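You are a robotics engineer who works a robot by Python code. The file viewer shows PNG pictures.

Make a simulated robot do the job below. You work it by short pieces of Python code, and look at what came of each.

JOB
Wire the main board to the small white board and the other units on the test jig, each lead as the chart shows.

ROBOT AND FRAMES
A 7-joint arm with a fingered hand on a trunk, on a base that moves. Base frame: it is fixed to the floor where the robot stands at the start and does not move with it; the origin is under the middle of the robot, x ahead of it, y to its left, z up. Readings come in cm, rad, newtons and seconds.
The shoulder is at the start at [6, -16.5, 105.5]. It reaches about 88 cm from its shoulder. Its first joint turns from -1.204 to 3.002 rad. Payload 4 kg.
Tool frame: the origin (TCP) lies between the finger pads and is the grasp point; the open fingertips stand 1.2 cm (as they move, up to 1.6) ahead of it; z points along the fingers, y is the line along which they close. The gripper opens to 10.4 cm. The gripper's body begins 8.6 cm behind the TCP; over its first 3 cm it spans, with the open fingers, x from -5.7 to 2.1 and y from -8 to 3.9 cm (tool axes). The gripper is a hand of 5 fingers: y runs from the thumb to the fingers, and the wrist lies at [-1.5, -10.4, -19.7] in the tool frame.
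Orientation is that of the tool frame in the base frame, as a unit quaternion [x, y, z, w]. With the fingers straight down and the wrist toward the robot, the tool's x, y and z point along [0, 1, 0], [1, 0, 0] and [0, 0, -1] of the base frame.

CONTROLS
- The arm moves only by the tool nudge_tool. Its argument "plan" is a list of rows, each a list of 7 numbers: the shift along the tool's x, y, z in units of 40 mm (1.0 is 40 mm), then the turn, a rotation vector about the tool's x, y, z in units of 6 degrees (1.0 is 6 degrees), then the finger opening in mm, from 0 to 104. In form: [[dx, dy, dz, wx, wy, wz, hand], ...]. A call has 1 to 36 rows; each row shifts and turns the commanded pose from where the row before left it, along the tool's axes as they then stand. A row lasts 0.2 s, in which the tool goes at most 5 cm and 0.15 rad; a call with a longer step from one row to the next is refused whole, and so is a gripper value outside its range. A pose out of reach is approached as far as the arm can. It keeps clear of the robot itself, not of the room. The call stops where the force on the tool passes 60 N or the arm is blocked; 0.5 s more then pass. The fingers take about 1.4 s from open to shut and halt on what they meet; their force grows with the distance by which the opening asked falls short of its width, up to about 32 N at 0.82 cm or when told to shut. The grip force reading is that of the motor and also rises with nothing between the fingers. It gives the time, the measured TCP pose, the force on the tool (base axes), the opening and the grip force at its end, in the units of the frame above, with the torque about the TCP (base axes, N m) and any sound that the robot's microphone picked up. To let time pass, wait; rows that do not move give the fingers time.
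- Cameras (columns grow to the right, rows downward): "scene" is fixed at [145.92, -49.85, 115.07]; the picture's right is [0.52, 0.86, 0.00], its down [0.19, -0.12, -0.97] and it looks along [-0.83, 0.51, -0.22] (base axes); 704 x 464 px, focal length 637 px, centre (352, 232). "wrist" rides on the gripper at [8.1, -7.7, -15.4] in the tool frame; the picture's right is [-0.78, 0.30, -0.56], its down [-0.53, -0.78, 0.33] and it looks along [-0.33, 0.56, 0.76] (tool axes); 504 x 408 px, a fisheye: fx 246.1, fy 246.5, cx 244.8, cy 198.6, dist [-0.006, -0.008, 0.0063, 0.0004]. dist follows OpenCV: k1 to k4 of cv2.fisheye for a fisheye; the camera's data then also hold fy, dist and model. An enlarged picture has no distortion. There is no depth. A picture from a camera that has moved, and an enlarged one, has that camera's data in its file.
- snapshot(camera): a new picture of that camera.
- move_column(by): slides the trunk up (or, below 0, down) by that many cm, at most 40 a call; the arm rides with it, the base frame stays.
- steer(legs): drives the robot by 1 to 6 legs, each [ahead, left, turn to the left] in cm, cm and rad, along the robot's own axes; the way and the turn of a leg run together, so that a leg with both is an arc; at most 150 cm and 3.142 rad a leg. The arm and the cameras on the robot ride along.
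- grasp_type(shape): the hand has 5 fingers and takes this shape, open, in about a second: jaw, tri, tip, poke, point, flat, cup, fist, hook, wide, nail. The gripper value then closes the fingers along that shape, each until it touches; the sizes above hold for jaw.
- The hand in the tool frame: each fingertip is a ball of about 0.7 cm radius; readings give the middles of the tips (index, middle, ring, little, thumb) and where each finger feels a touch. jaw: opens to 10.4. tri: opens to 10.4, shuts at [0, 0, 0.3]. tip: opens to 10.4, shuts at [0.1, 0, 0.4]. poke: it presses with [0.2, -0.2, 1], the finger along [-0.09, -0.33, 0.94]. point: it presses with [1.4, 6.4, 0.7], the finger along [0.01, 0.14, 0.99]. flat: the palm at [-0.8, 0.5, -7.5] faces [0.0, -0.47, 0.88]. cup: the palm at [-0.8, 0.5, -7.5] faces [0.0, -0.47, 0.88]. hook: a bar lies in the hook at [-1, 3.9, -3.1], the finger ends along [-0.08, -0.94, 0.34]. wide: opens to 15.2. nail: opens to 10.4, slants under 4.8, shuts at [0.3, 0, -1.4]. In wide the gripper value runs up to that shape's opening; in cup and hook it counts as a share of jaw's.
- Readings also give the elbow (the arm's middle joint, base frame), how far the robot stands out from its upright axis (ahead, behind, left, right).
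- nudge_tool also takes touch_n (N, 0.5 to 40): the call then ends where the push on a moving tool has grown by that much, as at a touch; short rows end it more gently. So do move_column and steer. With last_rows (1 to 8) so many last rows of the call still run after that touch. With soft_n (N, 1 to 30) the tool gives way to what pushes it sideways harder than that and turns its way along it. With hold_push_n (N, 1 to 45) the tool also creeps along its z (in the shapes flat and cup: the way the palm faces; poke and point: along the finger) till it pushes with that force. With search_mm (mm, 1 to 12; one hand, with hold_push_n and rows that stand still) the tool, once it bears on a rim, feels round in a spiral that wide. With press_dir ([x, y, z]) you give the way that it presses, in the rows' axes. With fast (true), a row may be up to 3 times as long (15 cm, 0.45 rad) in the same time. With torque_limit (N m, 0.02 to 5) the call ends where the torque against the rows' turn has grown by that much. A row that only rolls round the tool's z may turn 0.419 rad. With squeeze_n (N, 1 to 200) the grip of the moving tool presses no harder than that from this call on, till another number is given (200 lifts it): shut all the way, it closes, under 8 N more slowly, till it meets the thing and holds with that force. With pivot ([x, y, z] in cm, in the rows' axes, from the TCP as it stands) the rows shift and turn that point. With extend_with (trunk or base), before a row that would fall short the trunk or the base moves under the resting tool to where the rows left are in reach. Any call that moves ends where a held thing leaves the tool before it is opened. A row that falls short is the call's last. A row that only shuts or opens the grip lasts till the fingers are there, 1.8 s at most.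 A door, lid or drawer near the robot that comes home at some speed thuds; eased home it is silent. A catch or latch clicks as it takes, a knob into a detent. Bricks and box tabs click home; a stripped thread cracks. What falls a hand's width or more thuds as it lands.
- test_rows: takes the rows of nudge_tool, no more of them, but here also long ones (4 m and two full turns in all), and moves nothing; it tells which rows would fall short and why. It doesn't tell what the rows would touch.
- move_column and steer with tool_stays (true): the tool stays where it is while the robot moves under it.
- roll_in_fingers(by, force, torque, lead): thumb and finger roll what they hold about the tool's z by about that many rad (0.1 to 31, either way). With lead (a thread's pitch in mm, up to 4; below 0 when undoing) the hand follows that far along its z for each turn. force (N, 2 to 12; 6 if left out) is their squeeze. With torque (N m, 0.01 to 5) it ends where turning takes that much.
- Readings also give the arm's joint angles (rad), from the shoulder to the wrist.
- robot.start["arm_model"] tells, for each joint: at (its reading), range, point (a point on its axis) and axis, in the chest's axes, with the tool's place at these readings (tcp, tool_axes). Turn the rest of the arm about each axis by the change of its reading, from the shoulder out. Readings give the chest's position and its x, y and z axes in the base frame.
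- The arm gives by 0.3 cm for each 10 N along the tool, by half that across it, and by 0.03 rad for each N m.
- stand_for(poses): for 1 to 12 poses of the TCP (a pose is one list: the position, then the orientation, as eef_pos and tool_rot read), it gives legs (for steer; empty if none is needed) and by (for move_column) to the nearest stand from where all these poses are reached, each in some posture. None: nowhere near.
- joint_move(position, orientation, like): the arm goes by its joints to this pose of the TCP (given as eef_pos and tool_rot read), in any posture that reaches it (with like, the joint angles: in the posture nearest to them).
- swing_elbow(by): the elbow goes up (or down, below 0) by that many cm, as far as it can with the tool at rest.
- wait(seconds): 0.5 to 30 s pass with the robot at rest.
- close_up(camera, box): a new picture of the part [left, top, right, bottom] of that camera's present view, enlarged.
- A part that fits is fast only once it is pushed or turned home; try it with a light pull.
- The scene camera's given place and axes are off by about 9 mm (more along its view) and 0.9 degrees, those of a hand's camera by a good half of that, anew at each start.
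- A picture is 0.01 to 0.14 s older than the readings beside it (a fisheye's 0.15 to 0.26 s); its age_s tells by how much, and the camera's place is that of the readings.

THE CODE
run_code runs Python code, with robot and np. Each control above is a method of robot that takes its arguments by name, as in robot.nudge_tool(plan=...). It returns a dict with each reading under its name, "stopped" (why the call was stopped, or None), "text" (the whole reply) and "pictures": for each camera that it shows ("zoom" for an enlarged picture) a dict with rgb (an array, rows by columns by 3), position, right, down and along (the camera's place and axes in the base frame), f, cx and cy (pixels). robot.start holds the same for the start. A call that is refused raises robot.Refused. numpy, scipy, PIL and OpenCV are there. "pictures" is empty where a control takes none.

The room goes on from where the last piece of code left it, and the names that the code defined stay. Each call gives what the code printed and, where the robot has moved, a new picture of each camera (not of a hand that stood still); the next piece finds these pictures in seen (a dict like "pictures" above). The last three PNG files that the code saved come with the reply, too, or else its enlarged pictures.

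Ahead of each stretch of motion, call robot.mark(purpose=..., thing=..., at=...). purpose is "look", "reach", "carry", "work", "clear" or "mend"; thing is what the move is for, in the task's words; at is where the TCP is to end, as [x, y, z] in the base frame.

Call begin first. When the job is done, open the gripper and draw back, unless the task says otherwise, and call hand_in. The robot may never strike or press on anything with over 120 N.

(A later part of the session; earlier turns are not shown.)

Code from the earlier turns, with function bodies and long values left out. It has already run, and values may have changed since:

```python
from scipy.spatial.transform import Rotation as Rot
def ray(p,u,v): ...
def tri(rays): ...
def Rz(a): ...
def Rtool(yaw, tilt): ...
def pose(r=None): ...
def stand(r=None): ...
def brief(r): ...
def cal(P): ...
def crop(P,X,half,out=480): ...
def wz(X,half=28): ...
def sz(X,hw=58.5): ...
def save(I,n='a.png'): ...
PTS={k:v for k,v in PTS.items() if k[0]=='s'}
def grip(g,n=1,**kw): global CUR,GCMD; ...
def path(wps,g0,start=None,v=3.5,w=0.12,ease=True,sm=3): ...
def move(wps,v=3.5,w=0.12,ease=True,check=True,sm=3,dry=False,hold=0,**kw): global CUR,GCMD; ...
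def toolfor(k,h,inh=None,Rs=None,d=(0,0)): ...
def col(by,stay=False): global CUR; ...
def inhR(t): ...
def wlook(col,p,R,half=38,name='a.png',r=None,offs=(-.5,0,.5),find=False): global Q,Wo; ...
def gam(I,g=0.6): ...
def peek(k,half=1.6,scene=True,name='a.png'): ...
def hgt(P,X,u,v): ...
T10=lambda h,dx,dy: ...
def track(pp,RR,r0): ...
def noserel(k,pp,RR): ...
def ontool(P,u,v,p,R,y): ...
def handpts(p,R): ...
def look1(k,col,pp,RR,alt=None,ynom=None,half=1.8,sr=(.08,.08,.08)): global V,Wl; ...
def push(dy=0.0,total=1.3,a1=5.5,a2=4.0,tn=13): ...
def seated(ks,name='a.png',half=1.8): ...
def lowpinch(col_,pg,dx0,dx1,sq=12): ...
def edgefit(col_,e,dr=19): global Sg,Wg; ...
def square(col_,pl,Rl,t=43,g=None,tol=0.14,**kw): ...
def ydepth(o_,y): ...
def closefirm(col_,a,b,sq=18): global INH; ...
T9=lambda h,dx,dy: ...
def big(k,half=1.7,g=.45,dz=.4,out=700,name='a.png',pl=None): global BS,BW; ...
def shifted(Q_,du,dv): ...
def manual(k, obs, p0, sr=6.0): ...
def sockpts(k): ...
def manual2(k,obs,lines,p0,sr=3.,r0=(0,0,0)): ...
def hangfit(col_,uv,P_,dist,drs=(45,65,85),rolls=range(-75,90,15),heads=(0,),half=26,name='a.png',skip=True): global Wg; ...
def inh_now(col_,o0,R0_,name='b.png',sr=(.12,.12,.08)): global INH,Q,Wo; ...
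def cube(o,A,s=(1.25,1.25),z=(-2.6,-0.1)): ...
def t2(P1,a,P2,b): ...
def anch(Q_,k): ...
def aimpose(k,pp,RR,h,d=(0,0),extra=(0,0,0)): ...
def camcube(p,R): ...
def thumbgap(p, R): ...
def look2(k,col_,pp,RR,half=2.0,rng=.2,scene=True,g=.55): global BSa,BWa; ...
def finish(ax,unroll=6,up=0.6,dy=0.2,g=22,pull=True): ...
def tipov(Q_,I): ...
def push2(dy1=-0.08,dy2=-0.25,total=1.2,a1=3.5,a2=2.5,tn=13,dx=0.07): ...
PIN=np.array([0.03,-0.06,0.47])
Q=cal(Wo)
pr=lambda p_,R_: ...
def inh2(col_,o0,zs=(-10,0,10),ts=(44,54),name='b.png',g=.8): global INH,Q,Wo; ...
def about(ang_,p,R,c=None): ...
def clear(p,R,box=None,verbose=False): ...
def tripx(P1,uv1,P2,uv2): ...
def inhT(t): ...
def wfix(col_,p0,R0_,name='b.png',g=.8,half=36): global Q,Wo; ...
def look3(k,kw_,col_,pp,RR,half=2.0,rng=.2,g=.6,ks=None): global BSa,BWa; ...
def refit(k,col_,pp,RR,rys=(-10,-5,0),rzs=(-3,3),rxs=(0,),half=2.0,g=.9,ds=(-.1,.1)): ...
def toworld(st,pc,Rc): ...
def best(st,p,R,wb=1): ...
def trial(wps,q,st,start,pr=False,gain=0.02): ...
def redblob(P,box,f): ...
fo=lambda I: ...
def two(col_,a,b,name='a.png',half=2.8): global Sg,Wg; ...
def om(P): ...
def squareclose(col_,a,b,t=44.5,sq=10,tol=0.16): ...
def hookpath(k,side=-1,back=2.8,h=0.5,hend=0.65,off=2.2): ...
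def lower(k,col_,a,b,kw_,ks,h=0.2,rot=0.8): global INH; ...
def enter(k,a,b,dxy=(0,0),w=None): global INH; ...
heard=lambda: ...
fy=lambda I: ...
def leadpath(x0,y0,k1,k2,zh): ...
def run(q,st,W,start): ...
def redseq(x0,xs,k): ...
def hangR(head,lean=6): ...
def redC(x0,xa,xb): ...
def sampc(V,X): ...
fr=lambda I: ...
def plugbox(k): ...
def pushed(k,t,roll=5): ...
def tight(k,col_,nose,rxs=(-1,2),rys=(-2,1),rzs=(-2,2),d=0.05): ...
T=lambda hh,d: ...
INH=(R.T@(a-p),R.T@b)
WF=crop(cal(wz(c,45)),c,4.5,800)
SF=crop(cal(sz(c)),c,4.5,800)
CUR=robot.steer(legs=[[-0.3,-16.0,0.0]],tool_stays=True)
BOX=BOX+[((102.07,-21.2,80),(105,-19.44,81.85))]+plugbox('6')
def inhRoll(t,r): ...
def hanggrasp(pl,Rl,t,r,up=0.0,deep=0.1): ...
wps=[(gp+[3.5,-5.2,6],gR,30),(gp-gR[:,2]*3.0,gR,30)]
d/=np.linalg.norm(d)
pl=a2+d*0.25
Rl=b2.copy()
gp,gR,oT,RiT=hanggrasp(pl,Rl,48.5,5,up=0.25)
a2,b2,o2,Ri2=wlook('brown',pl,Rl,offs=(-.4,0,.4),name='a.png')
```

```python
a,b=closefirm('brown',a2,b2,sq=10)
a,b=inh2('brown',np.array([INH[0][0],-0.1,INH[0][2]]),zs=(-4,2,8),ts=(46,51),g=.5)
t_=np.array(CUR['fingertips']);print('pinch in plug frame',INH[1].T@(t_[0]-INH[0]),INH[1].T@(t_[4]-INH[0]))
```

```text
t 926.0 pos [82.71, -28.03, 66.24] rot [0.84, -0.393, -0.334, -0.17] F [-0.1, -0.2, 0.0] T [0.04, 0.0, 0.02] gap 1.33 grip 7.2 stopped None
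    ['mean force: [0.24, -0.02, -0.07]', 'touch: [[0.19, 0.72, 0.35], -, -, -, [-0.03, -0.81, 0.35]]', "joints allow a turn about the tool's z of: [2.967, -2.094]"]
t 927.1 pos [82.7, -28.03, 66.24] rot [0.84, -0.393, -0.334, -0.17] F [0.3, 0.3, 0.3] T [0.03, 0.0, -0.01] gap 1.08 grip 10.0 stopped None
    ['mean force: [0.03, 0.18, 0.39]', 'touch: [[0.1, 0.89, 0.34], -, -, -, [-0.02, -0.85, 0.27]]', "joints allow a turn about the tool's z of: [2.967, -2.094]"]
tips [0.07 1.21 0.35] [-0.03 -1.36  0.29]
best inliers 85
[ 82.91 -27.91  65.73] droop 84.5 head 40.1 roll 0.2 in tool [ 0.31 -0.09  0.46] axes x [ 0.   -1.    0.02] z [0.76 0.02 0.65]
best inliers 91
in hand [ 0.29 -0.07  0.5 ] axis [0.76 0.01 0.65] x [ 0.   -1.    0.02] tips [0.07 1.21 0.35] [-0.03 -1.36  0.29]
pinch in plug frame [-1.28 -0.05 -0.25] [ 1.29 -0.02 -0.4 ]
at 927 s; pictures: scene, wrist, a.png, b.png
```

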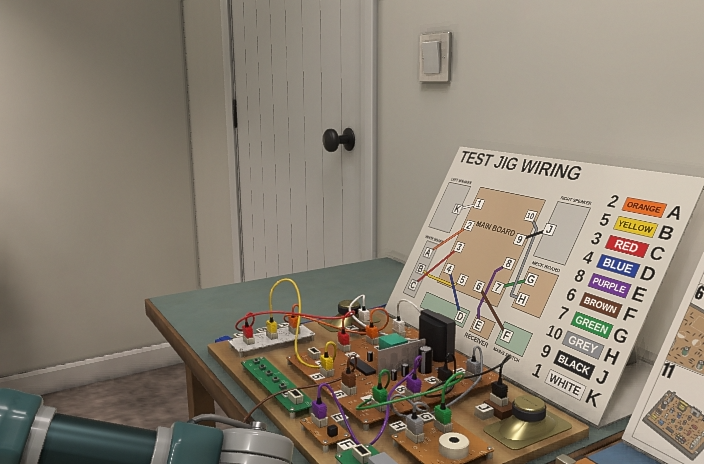

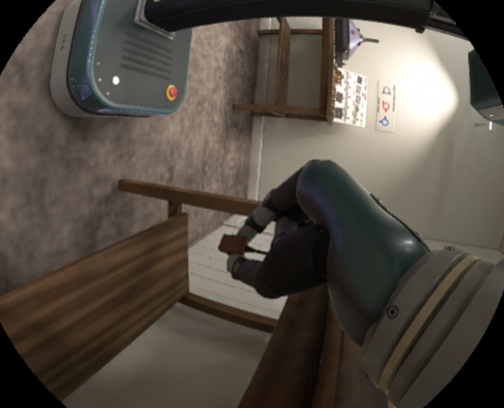

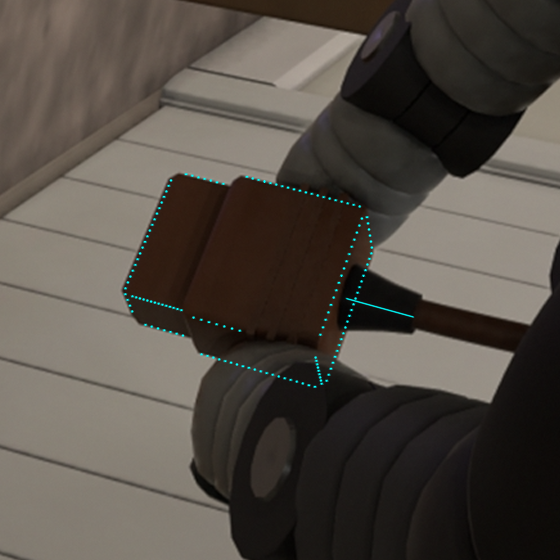

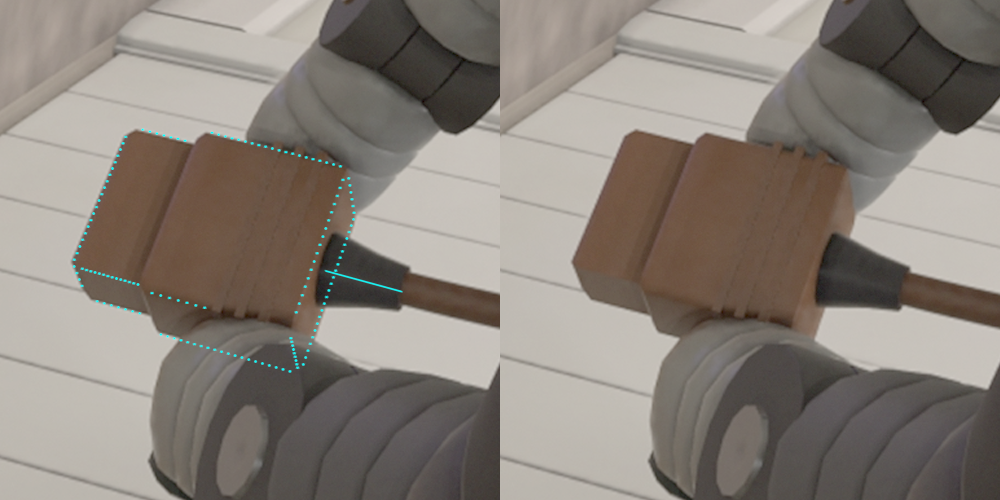

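```python
p,R=pose();pS,RS2=toolfor('F',1.5,d=(-0.05,0));print(pS,clear(pS,RS2),clear(*toolfor('F',-0.75)))
wps=[(p+[0.3,-1.6,2],R,0),([83.3,-31,77],Rtool(206,48),0),([85,-29.5,87],Rtool(192,47),0),([91,-24,91.5],Rtool(182,47),0),([97.5,-21.3,89.5],RS2,0),(pS+[-0.2,0,1.8],RS2,0),(pS,RS2,0)]
trial(wps,CUR['joint angles'],stand(),pose())
print(min(clear(x[0],x[1])[0] for x in path(wps,20,v=1)[2:]))
robot.mark(purpose='carry',thing='brown lead, second plug, to socket F',at=[float(x) for x in pS])
move(wps,v=2.1,sm=3,hold=3)
print(CUR['joint angles'],CUR['fingertips'][0],CUR['fingertips'][4])
p,R=pose();pp,RR=p+R@INH[0],R@INH[1];print(noserel('F',pp,RR))
a,b=look3('F','F','brown',pp,RR,ks='F',half=2.4)
```

```text
[ 99.4  -20.52  84.46] [(np.float64(2.8), 'thumbip'), (np.float64(3.29), 'th1a'), (np.float64(3.57), 'idxdip')] [(np.float64(0.98), 'thumbip'), (np.float64(1.32), 'idxdip'), (np.float64(1.58), 'th1a')]
[-0.38  0.84  0.58  1.45 -1.25  1.27  0.64] margin 0.46 step 0.13 minq6 1.27
(np.float64(2.08), 'neck')
t 932.4 pos [99.46, -20.62, 84.36] rot [-0.637, 0.644, 0.293, 0.306] F [-0.1, 0.2, -0.9] T [-0.02, -0.05, 0.0] gap 1.08 grip 10.1 stopped None
    ['mean force: [-0.37, -0.11, 0.0]', 'touch: [[0.11, 0.82, 0.38], -, -, -, [-0.11, -0.74, 0.26]]', "joints allow a turn about the tool's z of: [2.094, -2.618]"]
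[-0.347, 0.794, 0.63, 1.459, -1.314, 1.335, 0.656] [0.07, 1.21, 0.35] [-0.1, -1.44, 0.32]
[ 0.01 -0.09  1.4 ]
  wrist anchor [ 0.1 -0.1] [10 10  0 10 10 10 10]
  scene anchor [-0.01 -0.  ] [10  5  0 10 10 10 10]
best inliers 119
nose [ 0.2  -0.07  1.41] [ 1.  -1.8 -1. ]
at 932 s; pictures: scene, wrist, a.png
```

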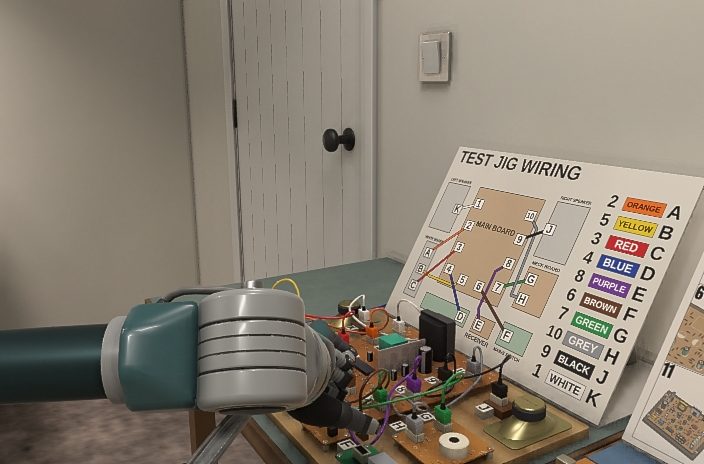

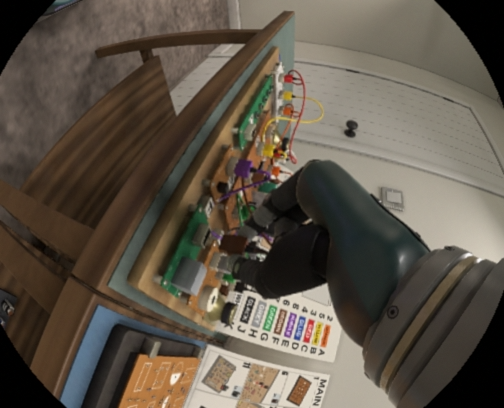

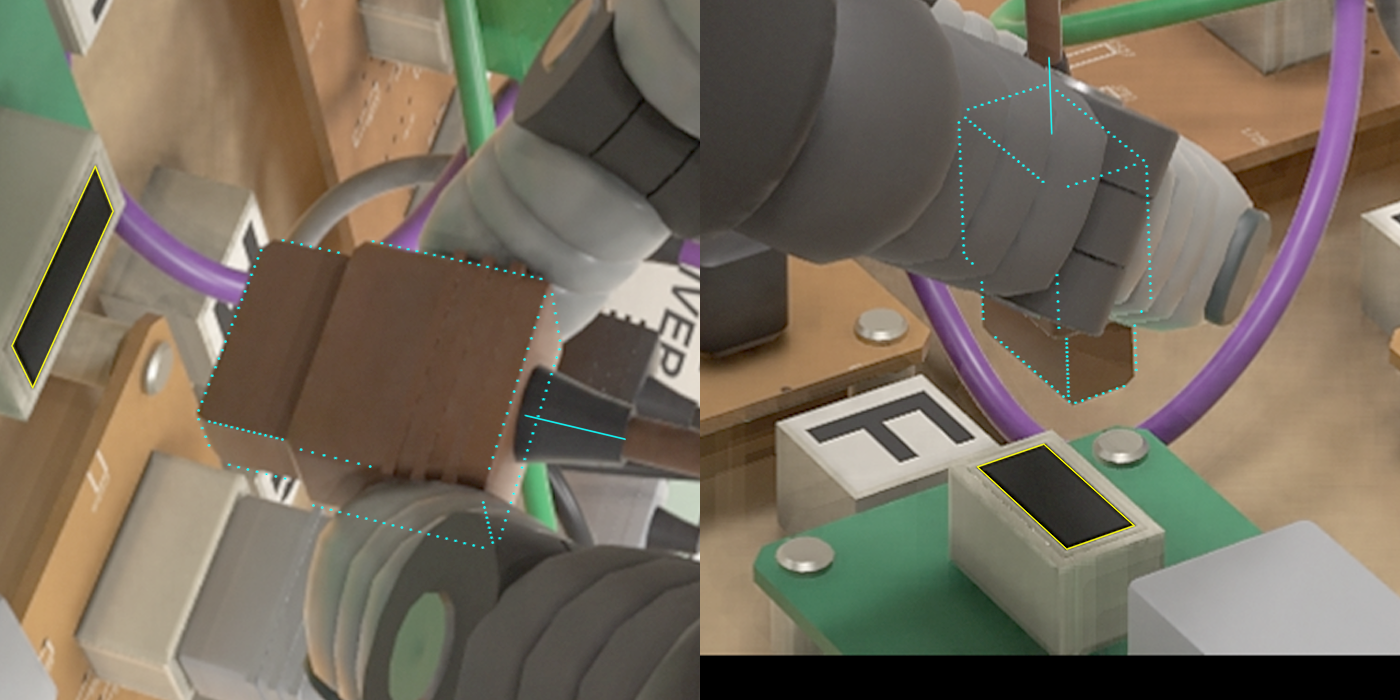

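```python
robot.mark(purpose='work',thing='brown plug into socket F',at=[99.3,-20.5,82.3])
a,b=lower('F','brown',a,b,'F','F',h=0.3,rot=0.6)
```

```text
t 934.4 pos [99.37, -20.54, 83.26] rot [-0.636, 0.649, 0.302, 0.288] F [1.0, 0.1, -0.5] T [0.02, 0.01, -0.01] gap 1.08 grip 10.3 stopped None
    ['mean force: [0.14, -0.19, -0.26]', 'touch: [[0.16, 0.76, 0.34], -, -, -, [-0.02, -0.77, 0.3]]', "joints allow a turn about the tool's z of: [2.094, -2.618]"]
expected [ 0.03 -0.02  0.3 ]
  wrist anchor [ 0.02 -0.11] [10 10  0 10 10 10 10]
  scene anchor [-0.02  0.  ] [10  4  0 10 10  4  5]
best inliers 114
nose [-0.03 -0.03  0.17] [-1.2  0.1 -0.2]
at 934 s; pictures: scene, wrist, a.png
```

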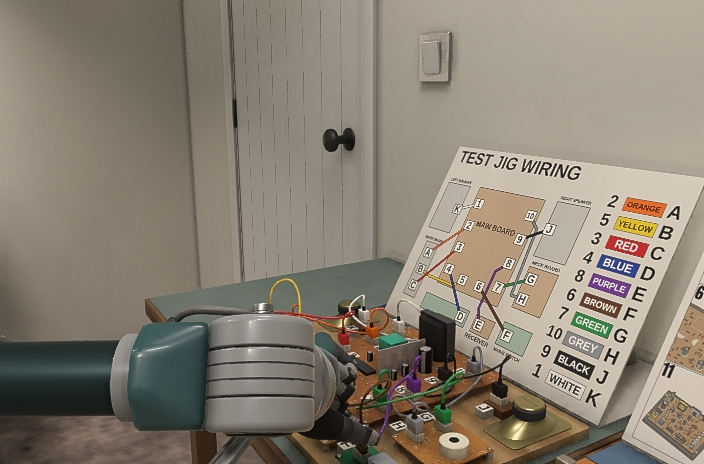

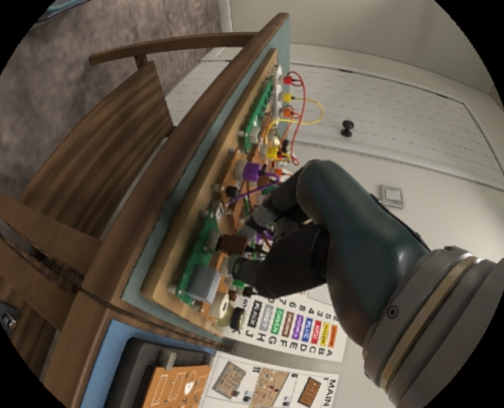

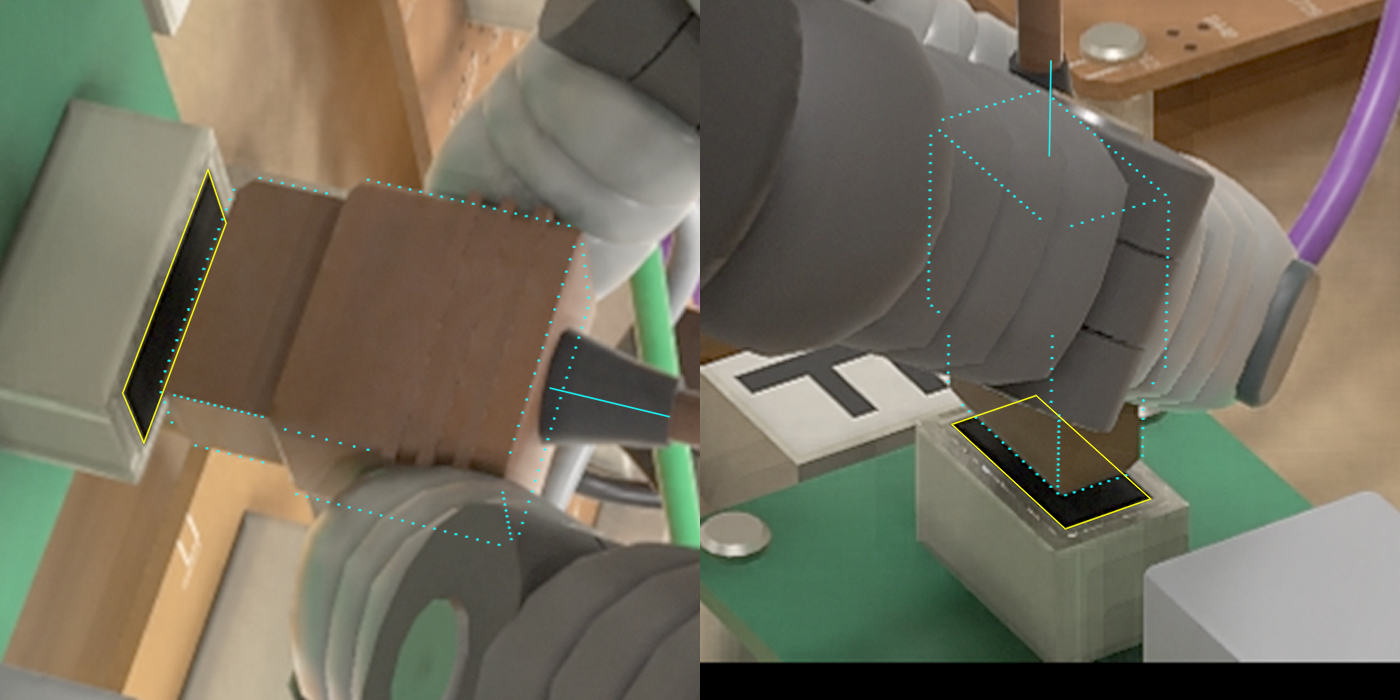

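```python
pp,RR=enter('F',a,b,dxy=(0.01,0.01))
c=PTS['sF']+[1.5,0,1];save(np.hstack([gam(crop(cal(wz(c,40)),c,3,600)['rgb'],.6),gam(crop(cal(sz(c)),c,3,600)['rgb'],.6)]),'b.png')
```

```text
t 936.4 pos [99.27, -20.65, 82.71] rot [-0.636, 0.648, 0.303, 0.289] F [-1.1, 0.6, 2.2] T [-0.01, 0.01, 0.03] gap 1.04 grip 9.7 stopped stopped in row 7: the force on the tool changed by as much as was asked; the commanded pose now lies on the row's line, as far along as the tool got
    ['touch: [[0.01, 0.66, 0.44], -, -, -, [-0.07, -0.82, 0.31]]', "joints allow a turn about the tool's z of: [5.236, -2.618]", "stopped in row 7: the force on the tool changed by as much as was asked; the commanded pose now lies on the row's line, as far along as the tool got"]
t 936.9 pos [99.27, -20.65, 82.7] rot [-0.636, 0.648, 0.303, 0.289] F [-0.5, 0.2, 2.1] T [-0.03, 0.03, -0.02] gap 1.04 grip 10.0 stopped None
    ['mean force: [0.26, 0.41, 2.92]', 'touch: [[0.05, 0.69, 0.4], -, -, -, [-0.07, -0.84, 0.27]]']
[-0.12 -0.14 -0.38] [0.07, 1.21, 0.35] [-0.1, -1.44, 0.32] [105.72 -40.25  85.06]
at 937 s; pictures: scene, wrist, a.png, b.png
```

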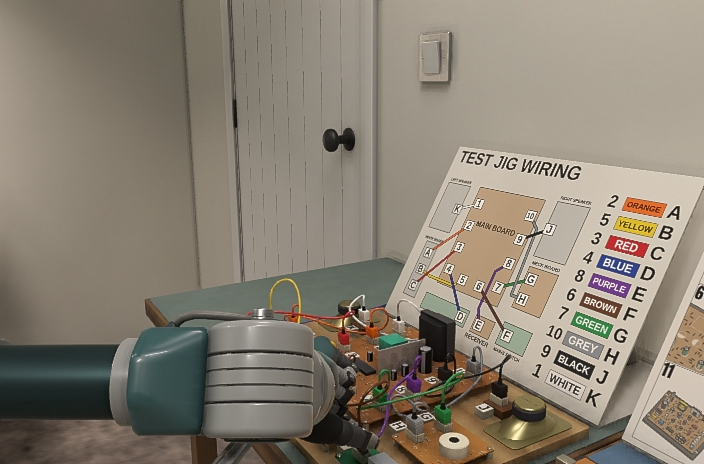

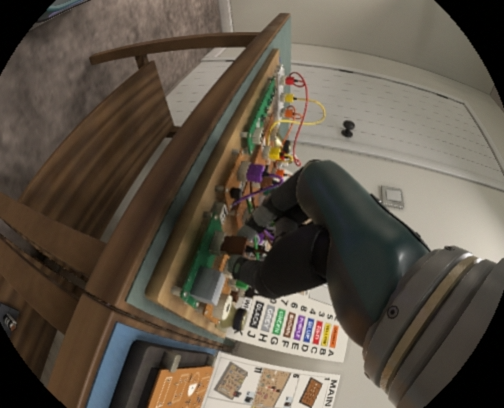

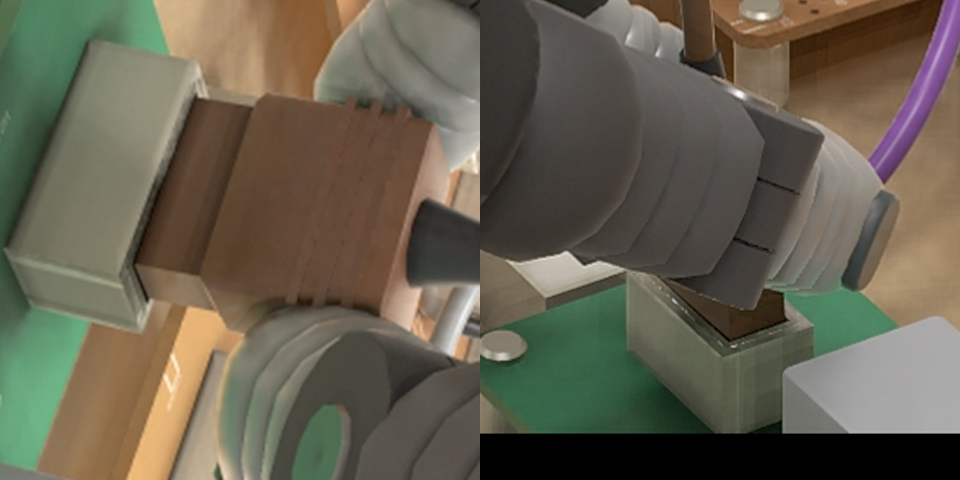

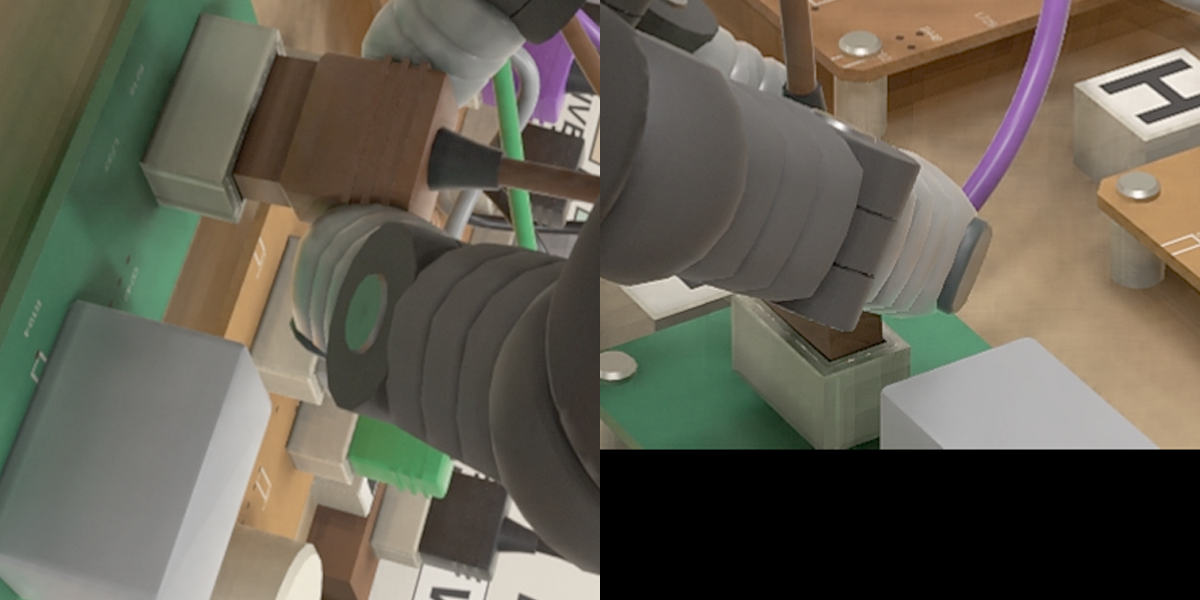

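```python
WF=crop(cal(wz(c,40)),c,3,600);SF=crop(cal(sz(c)),c,3,600)
k1=tri([ray(WF,335,403),ray(SF,253,330)]);k0=tri([ray(WF,245,348),ray(SF,282,388)]);k2=tri([ray(WF,272,407),ray(SF,430,338)]);print(k1,k0,k2)
p,R=pose();print(R.T@(k1[0]-p))
```

```text
(array([102.36, -21.74,  82.94]), [np.float64(0.05692859264731272), np.float64(0.056928592647328996)]) (array([101.89, -21.1 ,  81.82]), [np.float64(0.04540024679125609), np.float64(0.04540024679124058)]) (array([101.88, -19.35,  81.81]), [np.float64(0.05792914727070106), np.float64(0.05792914727071799)])
[ 0.45 -3.09 -1.02]
at 937 s; pictures: 2016_zoom.png, 2017_zoom.png
```

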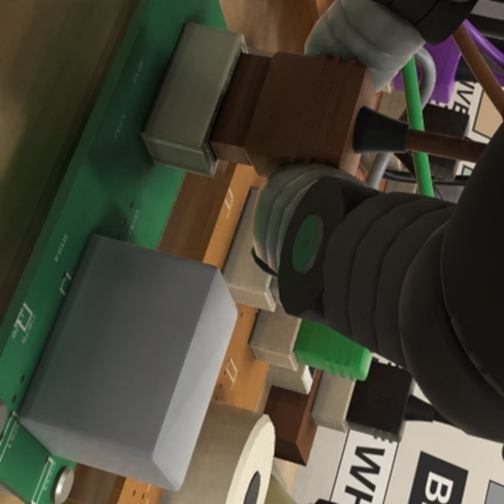

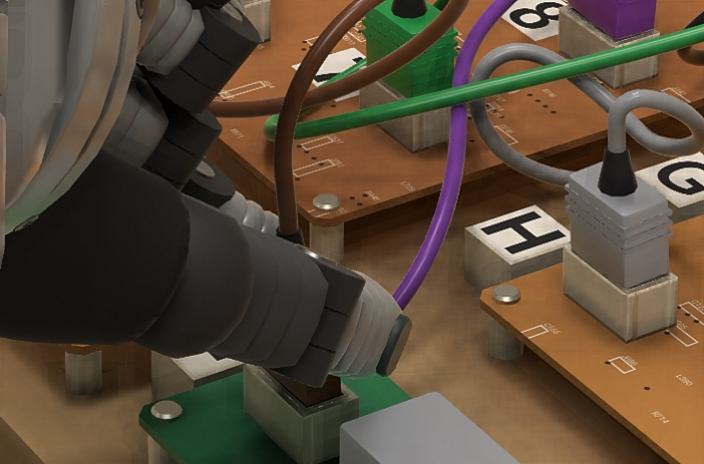

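```python
grip(0,squeeze_n=12)
ax=push2(dy1=-0.04,dy2=-0.14,total=1.1,a1=3.5,a2=1.5,dx=0.1)
print(heard())
c=PTS['sF']+[1.0,0,1];save(np.hstack([gam(crop(cal(wz(c,40)),c,2.6,600)['rgb'],.6),gam(crop(cal(sz(c)),c,2.6,600)['rgb'],.6)]),'b.png')
```

```text
t 937.2 pos [99.26, -20.65, 82.73] rot [-0.636, 0.648, 0.303, 0.289] F [-0.2, 0.3, 2.9] T [0.02, -0.01, -0.05] gap 0.91 grip 11.5 stopped None
    ['mean force: [-0.13, 0.6, 2.54]', 'touch: [[0.1, 0.84, 0.36], -, -, -, [-0.09, -0.86, 0.32]]', "joints allow a turn about the tool's z of: [5.236, -2.618]"]
t 939.8 pos [99.56, -20.61, 82.11] rot [-0.61, 0.671, 0.324, 0.27] F [0.5, 3.0, 9.4] T [0.04, 0.0, -0.01] gap 0.98 grip 11.4 stopped None
    ['mean force: [0.15, 2.99, 9.47]', 'touch: [[-0.02, 0.82, 0.4], -, -, -, [-0.25, -0.8, 0.35]]', "joints allow a turn about the tool's z of: [5.236, -2.618]", 'heard: snap']
tips [0.07 1.21 0.35] [-0.21 -1.22  0.17]
['heard: snap']
at 940 s; pictures: scene, wrist, b.png
```

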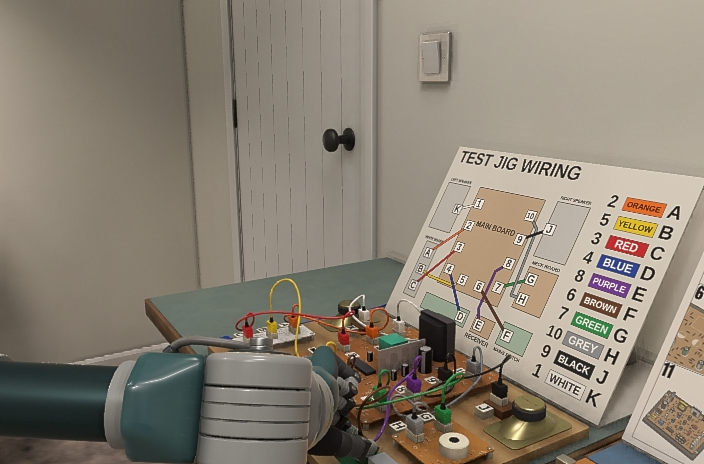

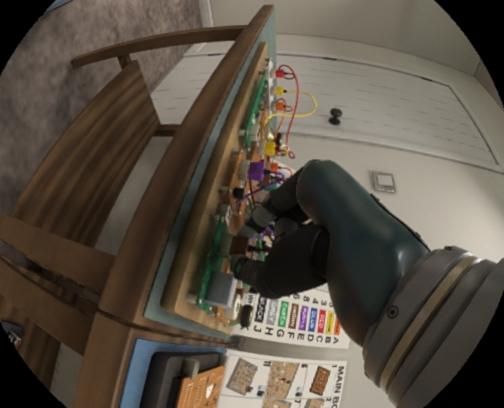

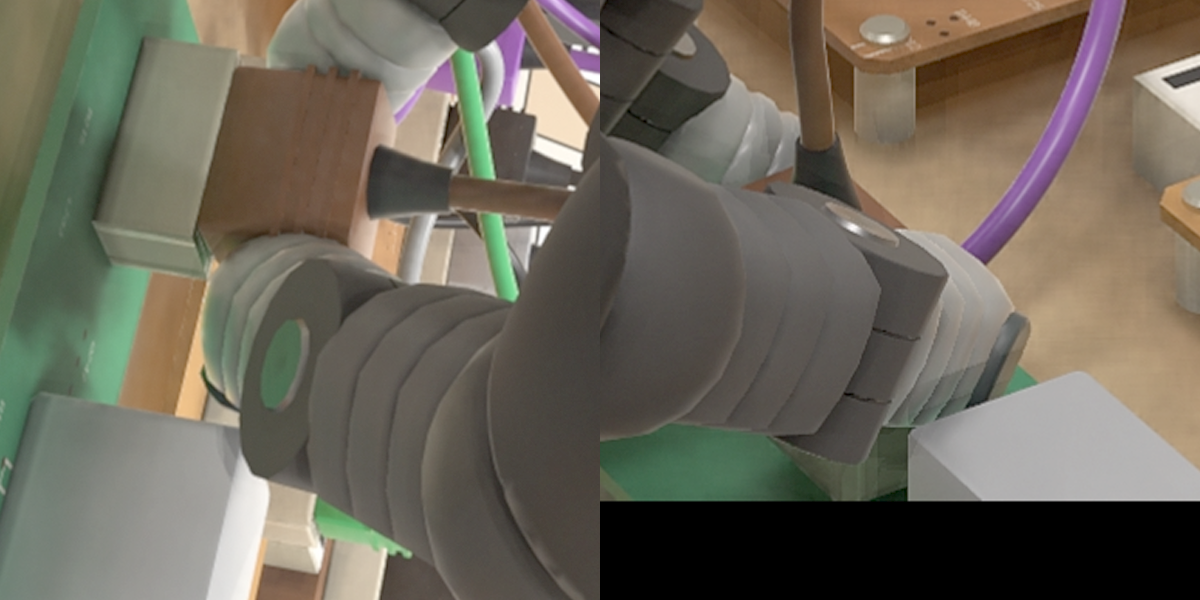

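```python
finish(ax,unroll=4.5,up=0.62,dy=0.2,g=17)
p,R=pose();Rp=Rtool(180,-37);hov=np.array([59.25,-18.0,82.2])
wps=[(p-R[:,2]*2.2+[-0.2,-0.3,1.6],R,20),([97,-27,91],Rtool(180,45),22),([80,-27,98],Rtool(180,18),22),([64,-22,96],Rtool(180,-15),22),(hov+[0.5,-0.5,5],Rtool(180,-34),22),(hov,Rp,22)]
qe=trial(wps,CUR['joint angles'],stand(),pose(),pr=True)
peek('F',half=1.8,name='b.png')
```

```text
t 941.3 pos [99.37, -20.47, 82.47] rot [-0.633, 0.651, 0.307, 0.286] F [0.2, 2.0, 1.0] T [0.03, -0.02, 0.06] gap 0.97 grip 11.9 stopped None
    ['mean force: [0.2, 1.39, 1.35]', 'touch: [[0.15, 0.79, 0.42], -, -, -, [0.11, -0.8, 0.32]]', "joints allow a turn about the tool's z of: [5.236, -2.618]"]
t 942.2 pos [99.45, -20.54, 82.52] rot [-0.632, 0.652, 0.305, 0.287] F [0.2, 1.9, -0.4] T [0.04, 0.01, 0.03] gap 0.85 grip 12.2 stopped None
    ['mean force: [-0.34, 1.8, -0.87]', 'touch: [[0.03, 0.85, 0.42], -, -, -, [0.05, -0.79, 0.3]]', "joints allow a turn about the tool's z of: [5.236, -2.618]"]
pull [-0.34, 1.8, -0.87]
t 943.5 pos [99.42, -20.64, 82.5] rot [-0.632, 0.651, 0.307, 0.288] F [-0.2, 0.4, 0.4] T [-0.01, -0.02, 0.01] gap 1.45 grip 0.1 stopped None
    ['mean force: [-0.3, 0.51, -0.31]', 'touch: [-, -, -, -, [0.44, -2.52, 0.19]]', "joints allow a turn about the tool's z of: [5.236, -2.618]"]
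[-1.57  2.68  0.71  1.22 -0.18  1.15  1.78] margin -0.42 step 0.33 minq6 0.82
[[-0.34  0.79  0.61  1.4  -1.27  1.35  0.63]
 [-0.59  0.81  0.83  1.72 -1.26  1.38  0.88]
 [-0.67  0.93  0.84  2.04 -1.31  1.37  1.37]
 [-0.58  1.27  0.62  2.18 -1.26  1.26  1.87]
 [-0.83  2.05  0.5   2.04 -0.7   0.82  1.9 ]
 [-1.23  2.43  0.68  1.68 -0.36  0.94  1.87]
 [-1.54  2.66  0.72  1.26 -0.2   1.13  1.8 ]]
at 944 s; pictures: scene, wrist, b.png
```

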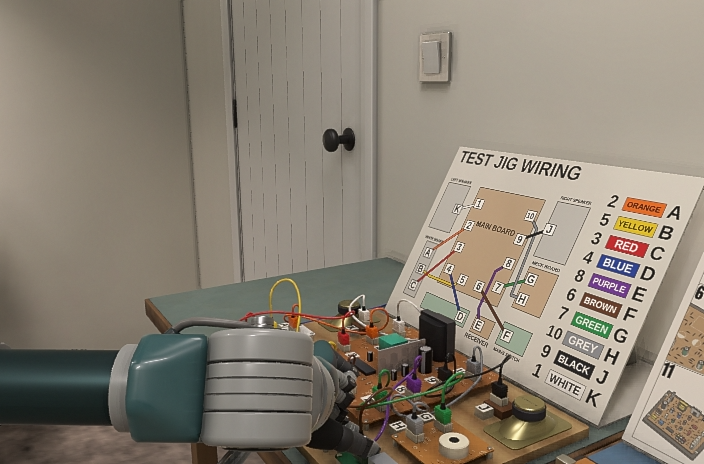

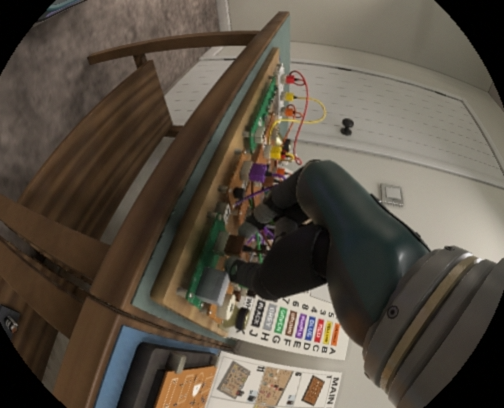

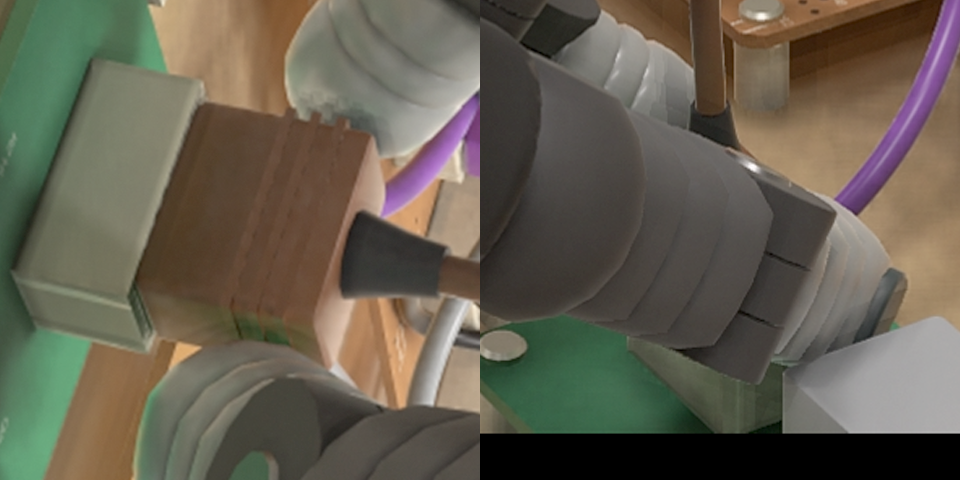

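```python
seated(['6','F'],'a.png')
S=robot.snapshot(camera='scene')['pictures']['scene'];save(S['rgb'],'b.png')
print(CUR['text'])
```

```text
t: 943.5
eef_pos: [99.42, -20.64, 82.5]
tool_rot: [-0.632, 0.651, 0.307, 0.288]
wrist_force: [-0.2, 0.4, 0.4]
mean force: [-0.3, 0.51, -0.31]
wrist_torque: [-0.01, -0.02, 0.01]
finger_gap: 1.45
grip_force: 0.1
shape: tip
fingertips: [[0.13, 1.59, 0.47], [-0.83, -0.21, -5.8], [-2.47, -0.48, -6.58], [-3.7, -0.6, -7.09], [0.11, -1.72, 0.27]]
touch: [-, -, -, -, [0.44, -2.52, 0.19]]
joint angles: [-0.314, 0.789, 0.588, 1.381, -1.281, 1.349, 0.614]
elbow: [92.25, -61.74, 98.19]
joints allow a turn about the tool's z of: [5.236, -2.618]
trunk travel left (down, up): [-70.1, 20.9]
robot x, y, heading: [50.92, -61.74, 1.573]
stands out: [42.8, 24.0, 24.0, 65.9]
chest position: [51.03, -62.04, 120.7]
chest axes: [[-0.0028, 1.0, -0.0006], [-1.0, -0.0028, 0.004], [0.004, 0.0006, 1.0]]
at 944 s; pictures: a.png, b.png
```

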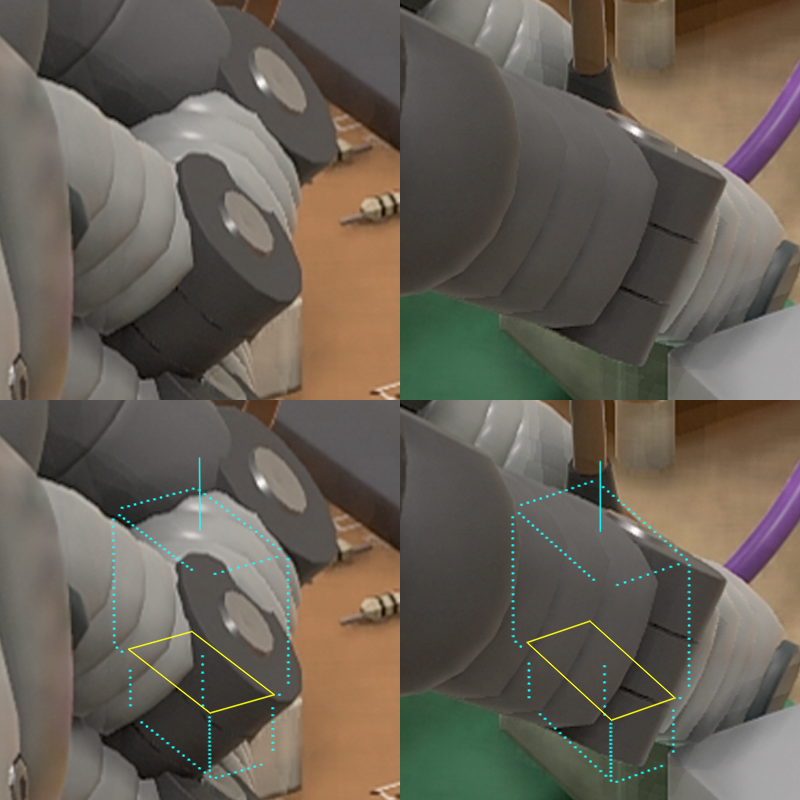

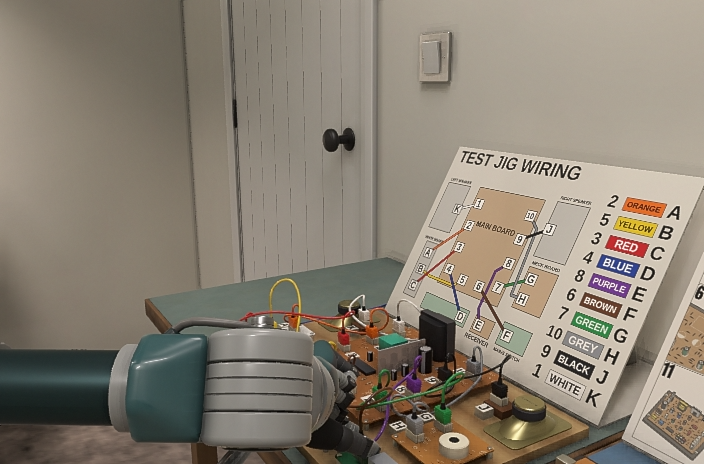

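```python
p,R=pose();q=np.array(CUR['joint angles']);st=stand()
r1=p-R[:,2]*2.2+[0,0,1.6]+np.array([-.15,0,0]);print(r1)
W1=[(r1,R,17),(r1+[-3,-1.5,3],Rtool(180,42),20)]
qe,s=run(q,st,W1,(p,R));print(qe.round(2),s)
for dx in (12,16):
  for dz in (5,7):
    st2=(st[0]-dx,st[1],st[2],st[3]+dz);p2=W1[-1][0]+[-dx,0,dz]
    W2=[([70,-25,94],Rtool(180,5),22),([60,-22,89],Rtool(180,-28),22),([59.25,-18,82.2],Rtool(180,-37),22)]
    q2,s=run(qe,st2,W2,(p2,W1[-1][1]));print(dx,dz,p2,q2.round(2),s)
```

```text
[ 99.3  -22.32  85.52]
[-0.52  0.86  0.71  1.67 -1.29  1.35  0.91] ok  m0.63(j1) st0.10 q6min1.35 q2max0.86
12 5 [ 84.3  -23.82  93.52] [ 0.74  0.6  -0.82  0.96 -1.45  1.79  1.97] ok  m0.22(j6) st0.32 q6min1.28 q2max1.28
12 7 [ 84.3  -23.82  95.52] [ 0.73  0.57 -0.81  0.88 -1.49  1.78  1.91] ok  m0.23(j6) st0.27 q6min1.27 q2max1.22
16 5 [ 80.3  -23.82  93.52] [ 0.75  0.63 -0.81  0.88 -1.46  1.84  1.87] ok  m0.17(j6) st0.30 q6min1.33 q2max1.32
16 7 [ 80.3  -23.82  95.52] [ 0.75  0.59 -0.8   0.79 -1.5   1.82  1.82] ok  m0.18(j6) st0.27 q6min1.33 q2max1.26
at 944 s; pictures: none, as the robot has not moved
```

```python
robot.mark(purpose='clear',thing='brown lead plug in socket F',at=[96.3,-23.8,88.5])
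r=move(W1,v=1.6,touch_n=4)
if r and not r['stopped']:
    col(7)
seated(['6','F'],'a.png')
```

```text
t 947.0 pos [96.13, -23.71, 88.62] rot [0.66, -0.66, -0.252, -0.255] F [0.3, -0.3, 0.0] T [-0.01, 0.02, 0.01] gap 2.02 grip 0.1 stopped None
    ["joints allow a turn about the tool's z of: [1.745, -2.793]"]
t 948.4 pos [96.16, -23.75, 95.52] rot [-0.66, 0.66, 0.252, 0.255] F [0.8, -0.1, 0.7] T [0.01, -0.02, -0.01] gap 2.02 grip 0.1 stopped None
   q [-0.508, 0.843, 0.731, 1.693, -1.314, 1.367, 0.925] elbow [93.37, -64.83, 108.23] chest [51.14, -61.93, 127.64]
at 948 s; pictures: scene, wrist, a.png
```

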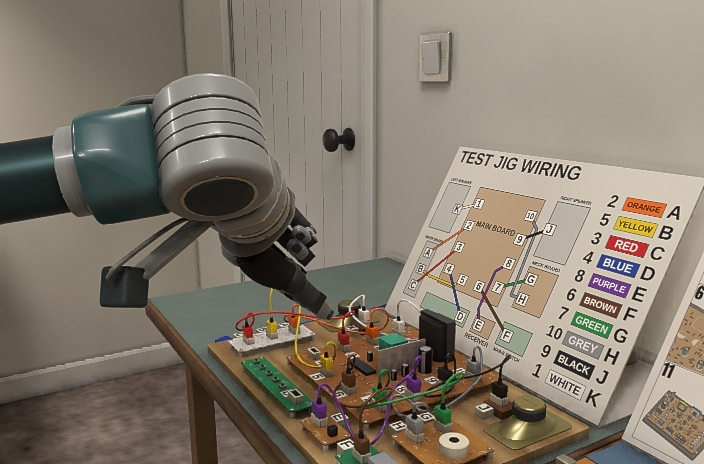

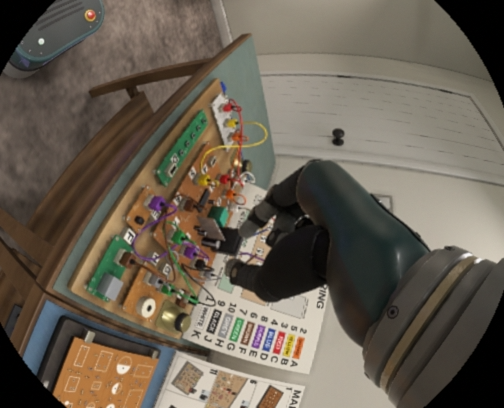

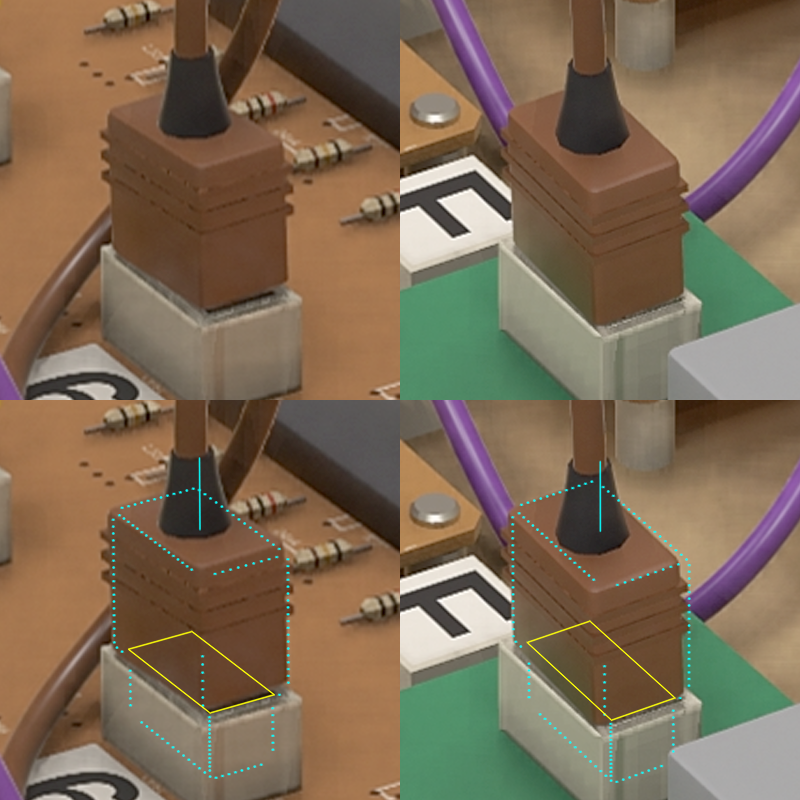

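```python
robot.mark(purpose='reach',thing='blue lead, front plug',at=[59.25,-18,82.2])
CUR=robot.steer(legs=[[0,16,0]]);brief(CUR);print(stand())
p,R=pose();q=np.array(CUR['joint angles']);st=stand()
W2=[([70,-25,94],Rtool(180,5),22),([60,-22,89],Rtool(180,-28),22),([59.25,-18,82.2],Rtool(180,-37),22)]
print(run(q,st,W2,(p,R)))
pg=np.array([61.77,-20.28,78.45])
save(np.hstack([gam(crop(cal(f(pg)),pg,6,600)['rgb'],.7) for f in (wz,sz)]))
```

```text
t 950.4 pos [80.28, -23.99, 95.57] rot [-0.661, 0.661, 0.251, 0.251] F [-0.4, 0.3, 0.6] T [0.0, 0.03, 0.01] gap 2.02 grip 0.0 stopped None
(35.3, -62.1, np.float64(90.08021403891183), 127.57)
(array([ 0.75,  0.59, -0.79,  0.8 , -1.51,  1.83,  1.82]), 'ok  m0.18(j6) st0.25 q6min1.35 q2max1.23')
at 950 s; pictures: scene, wrist, a.png
```

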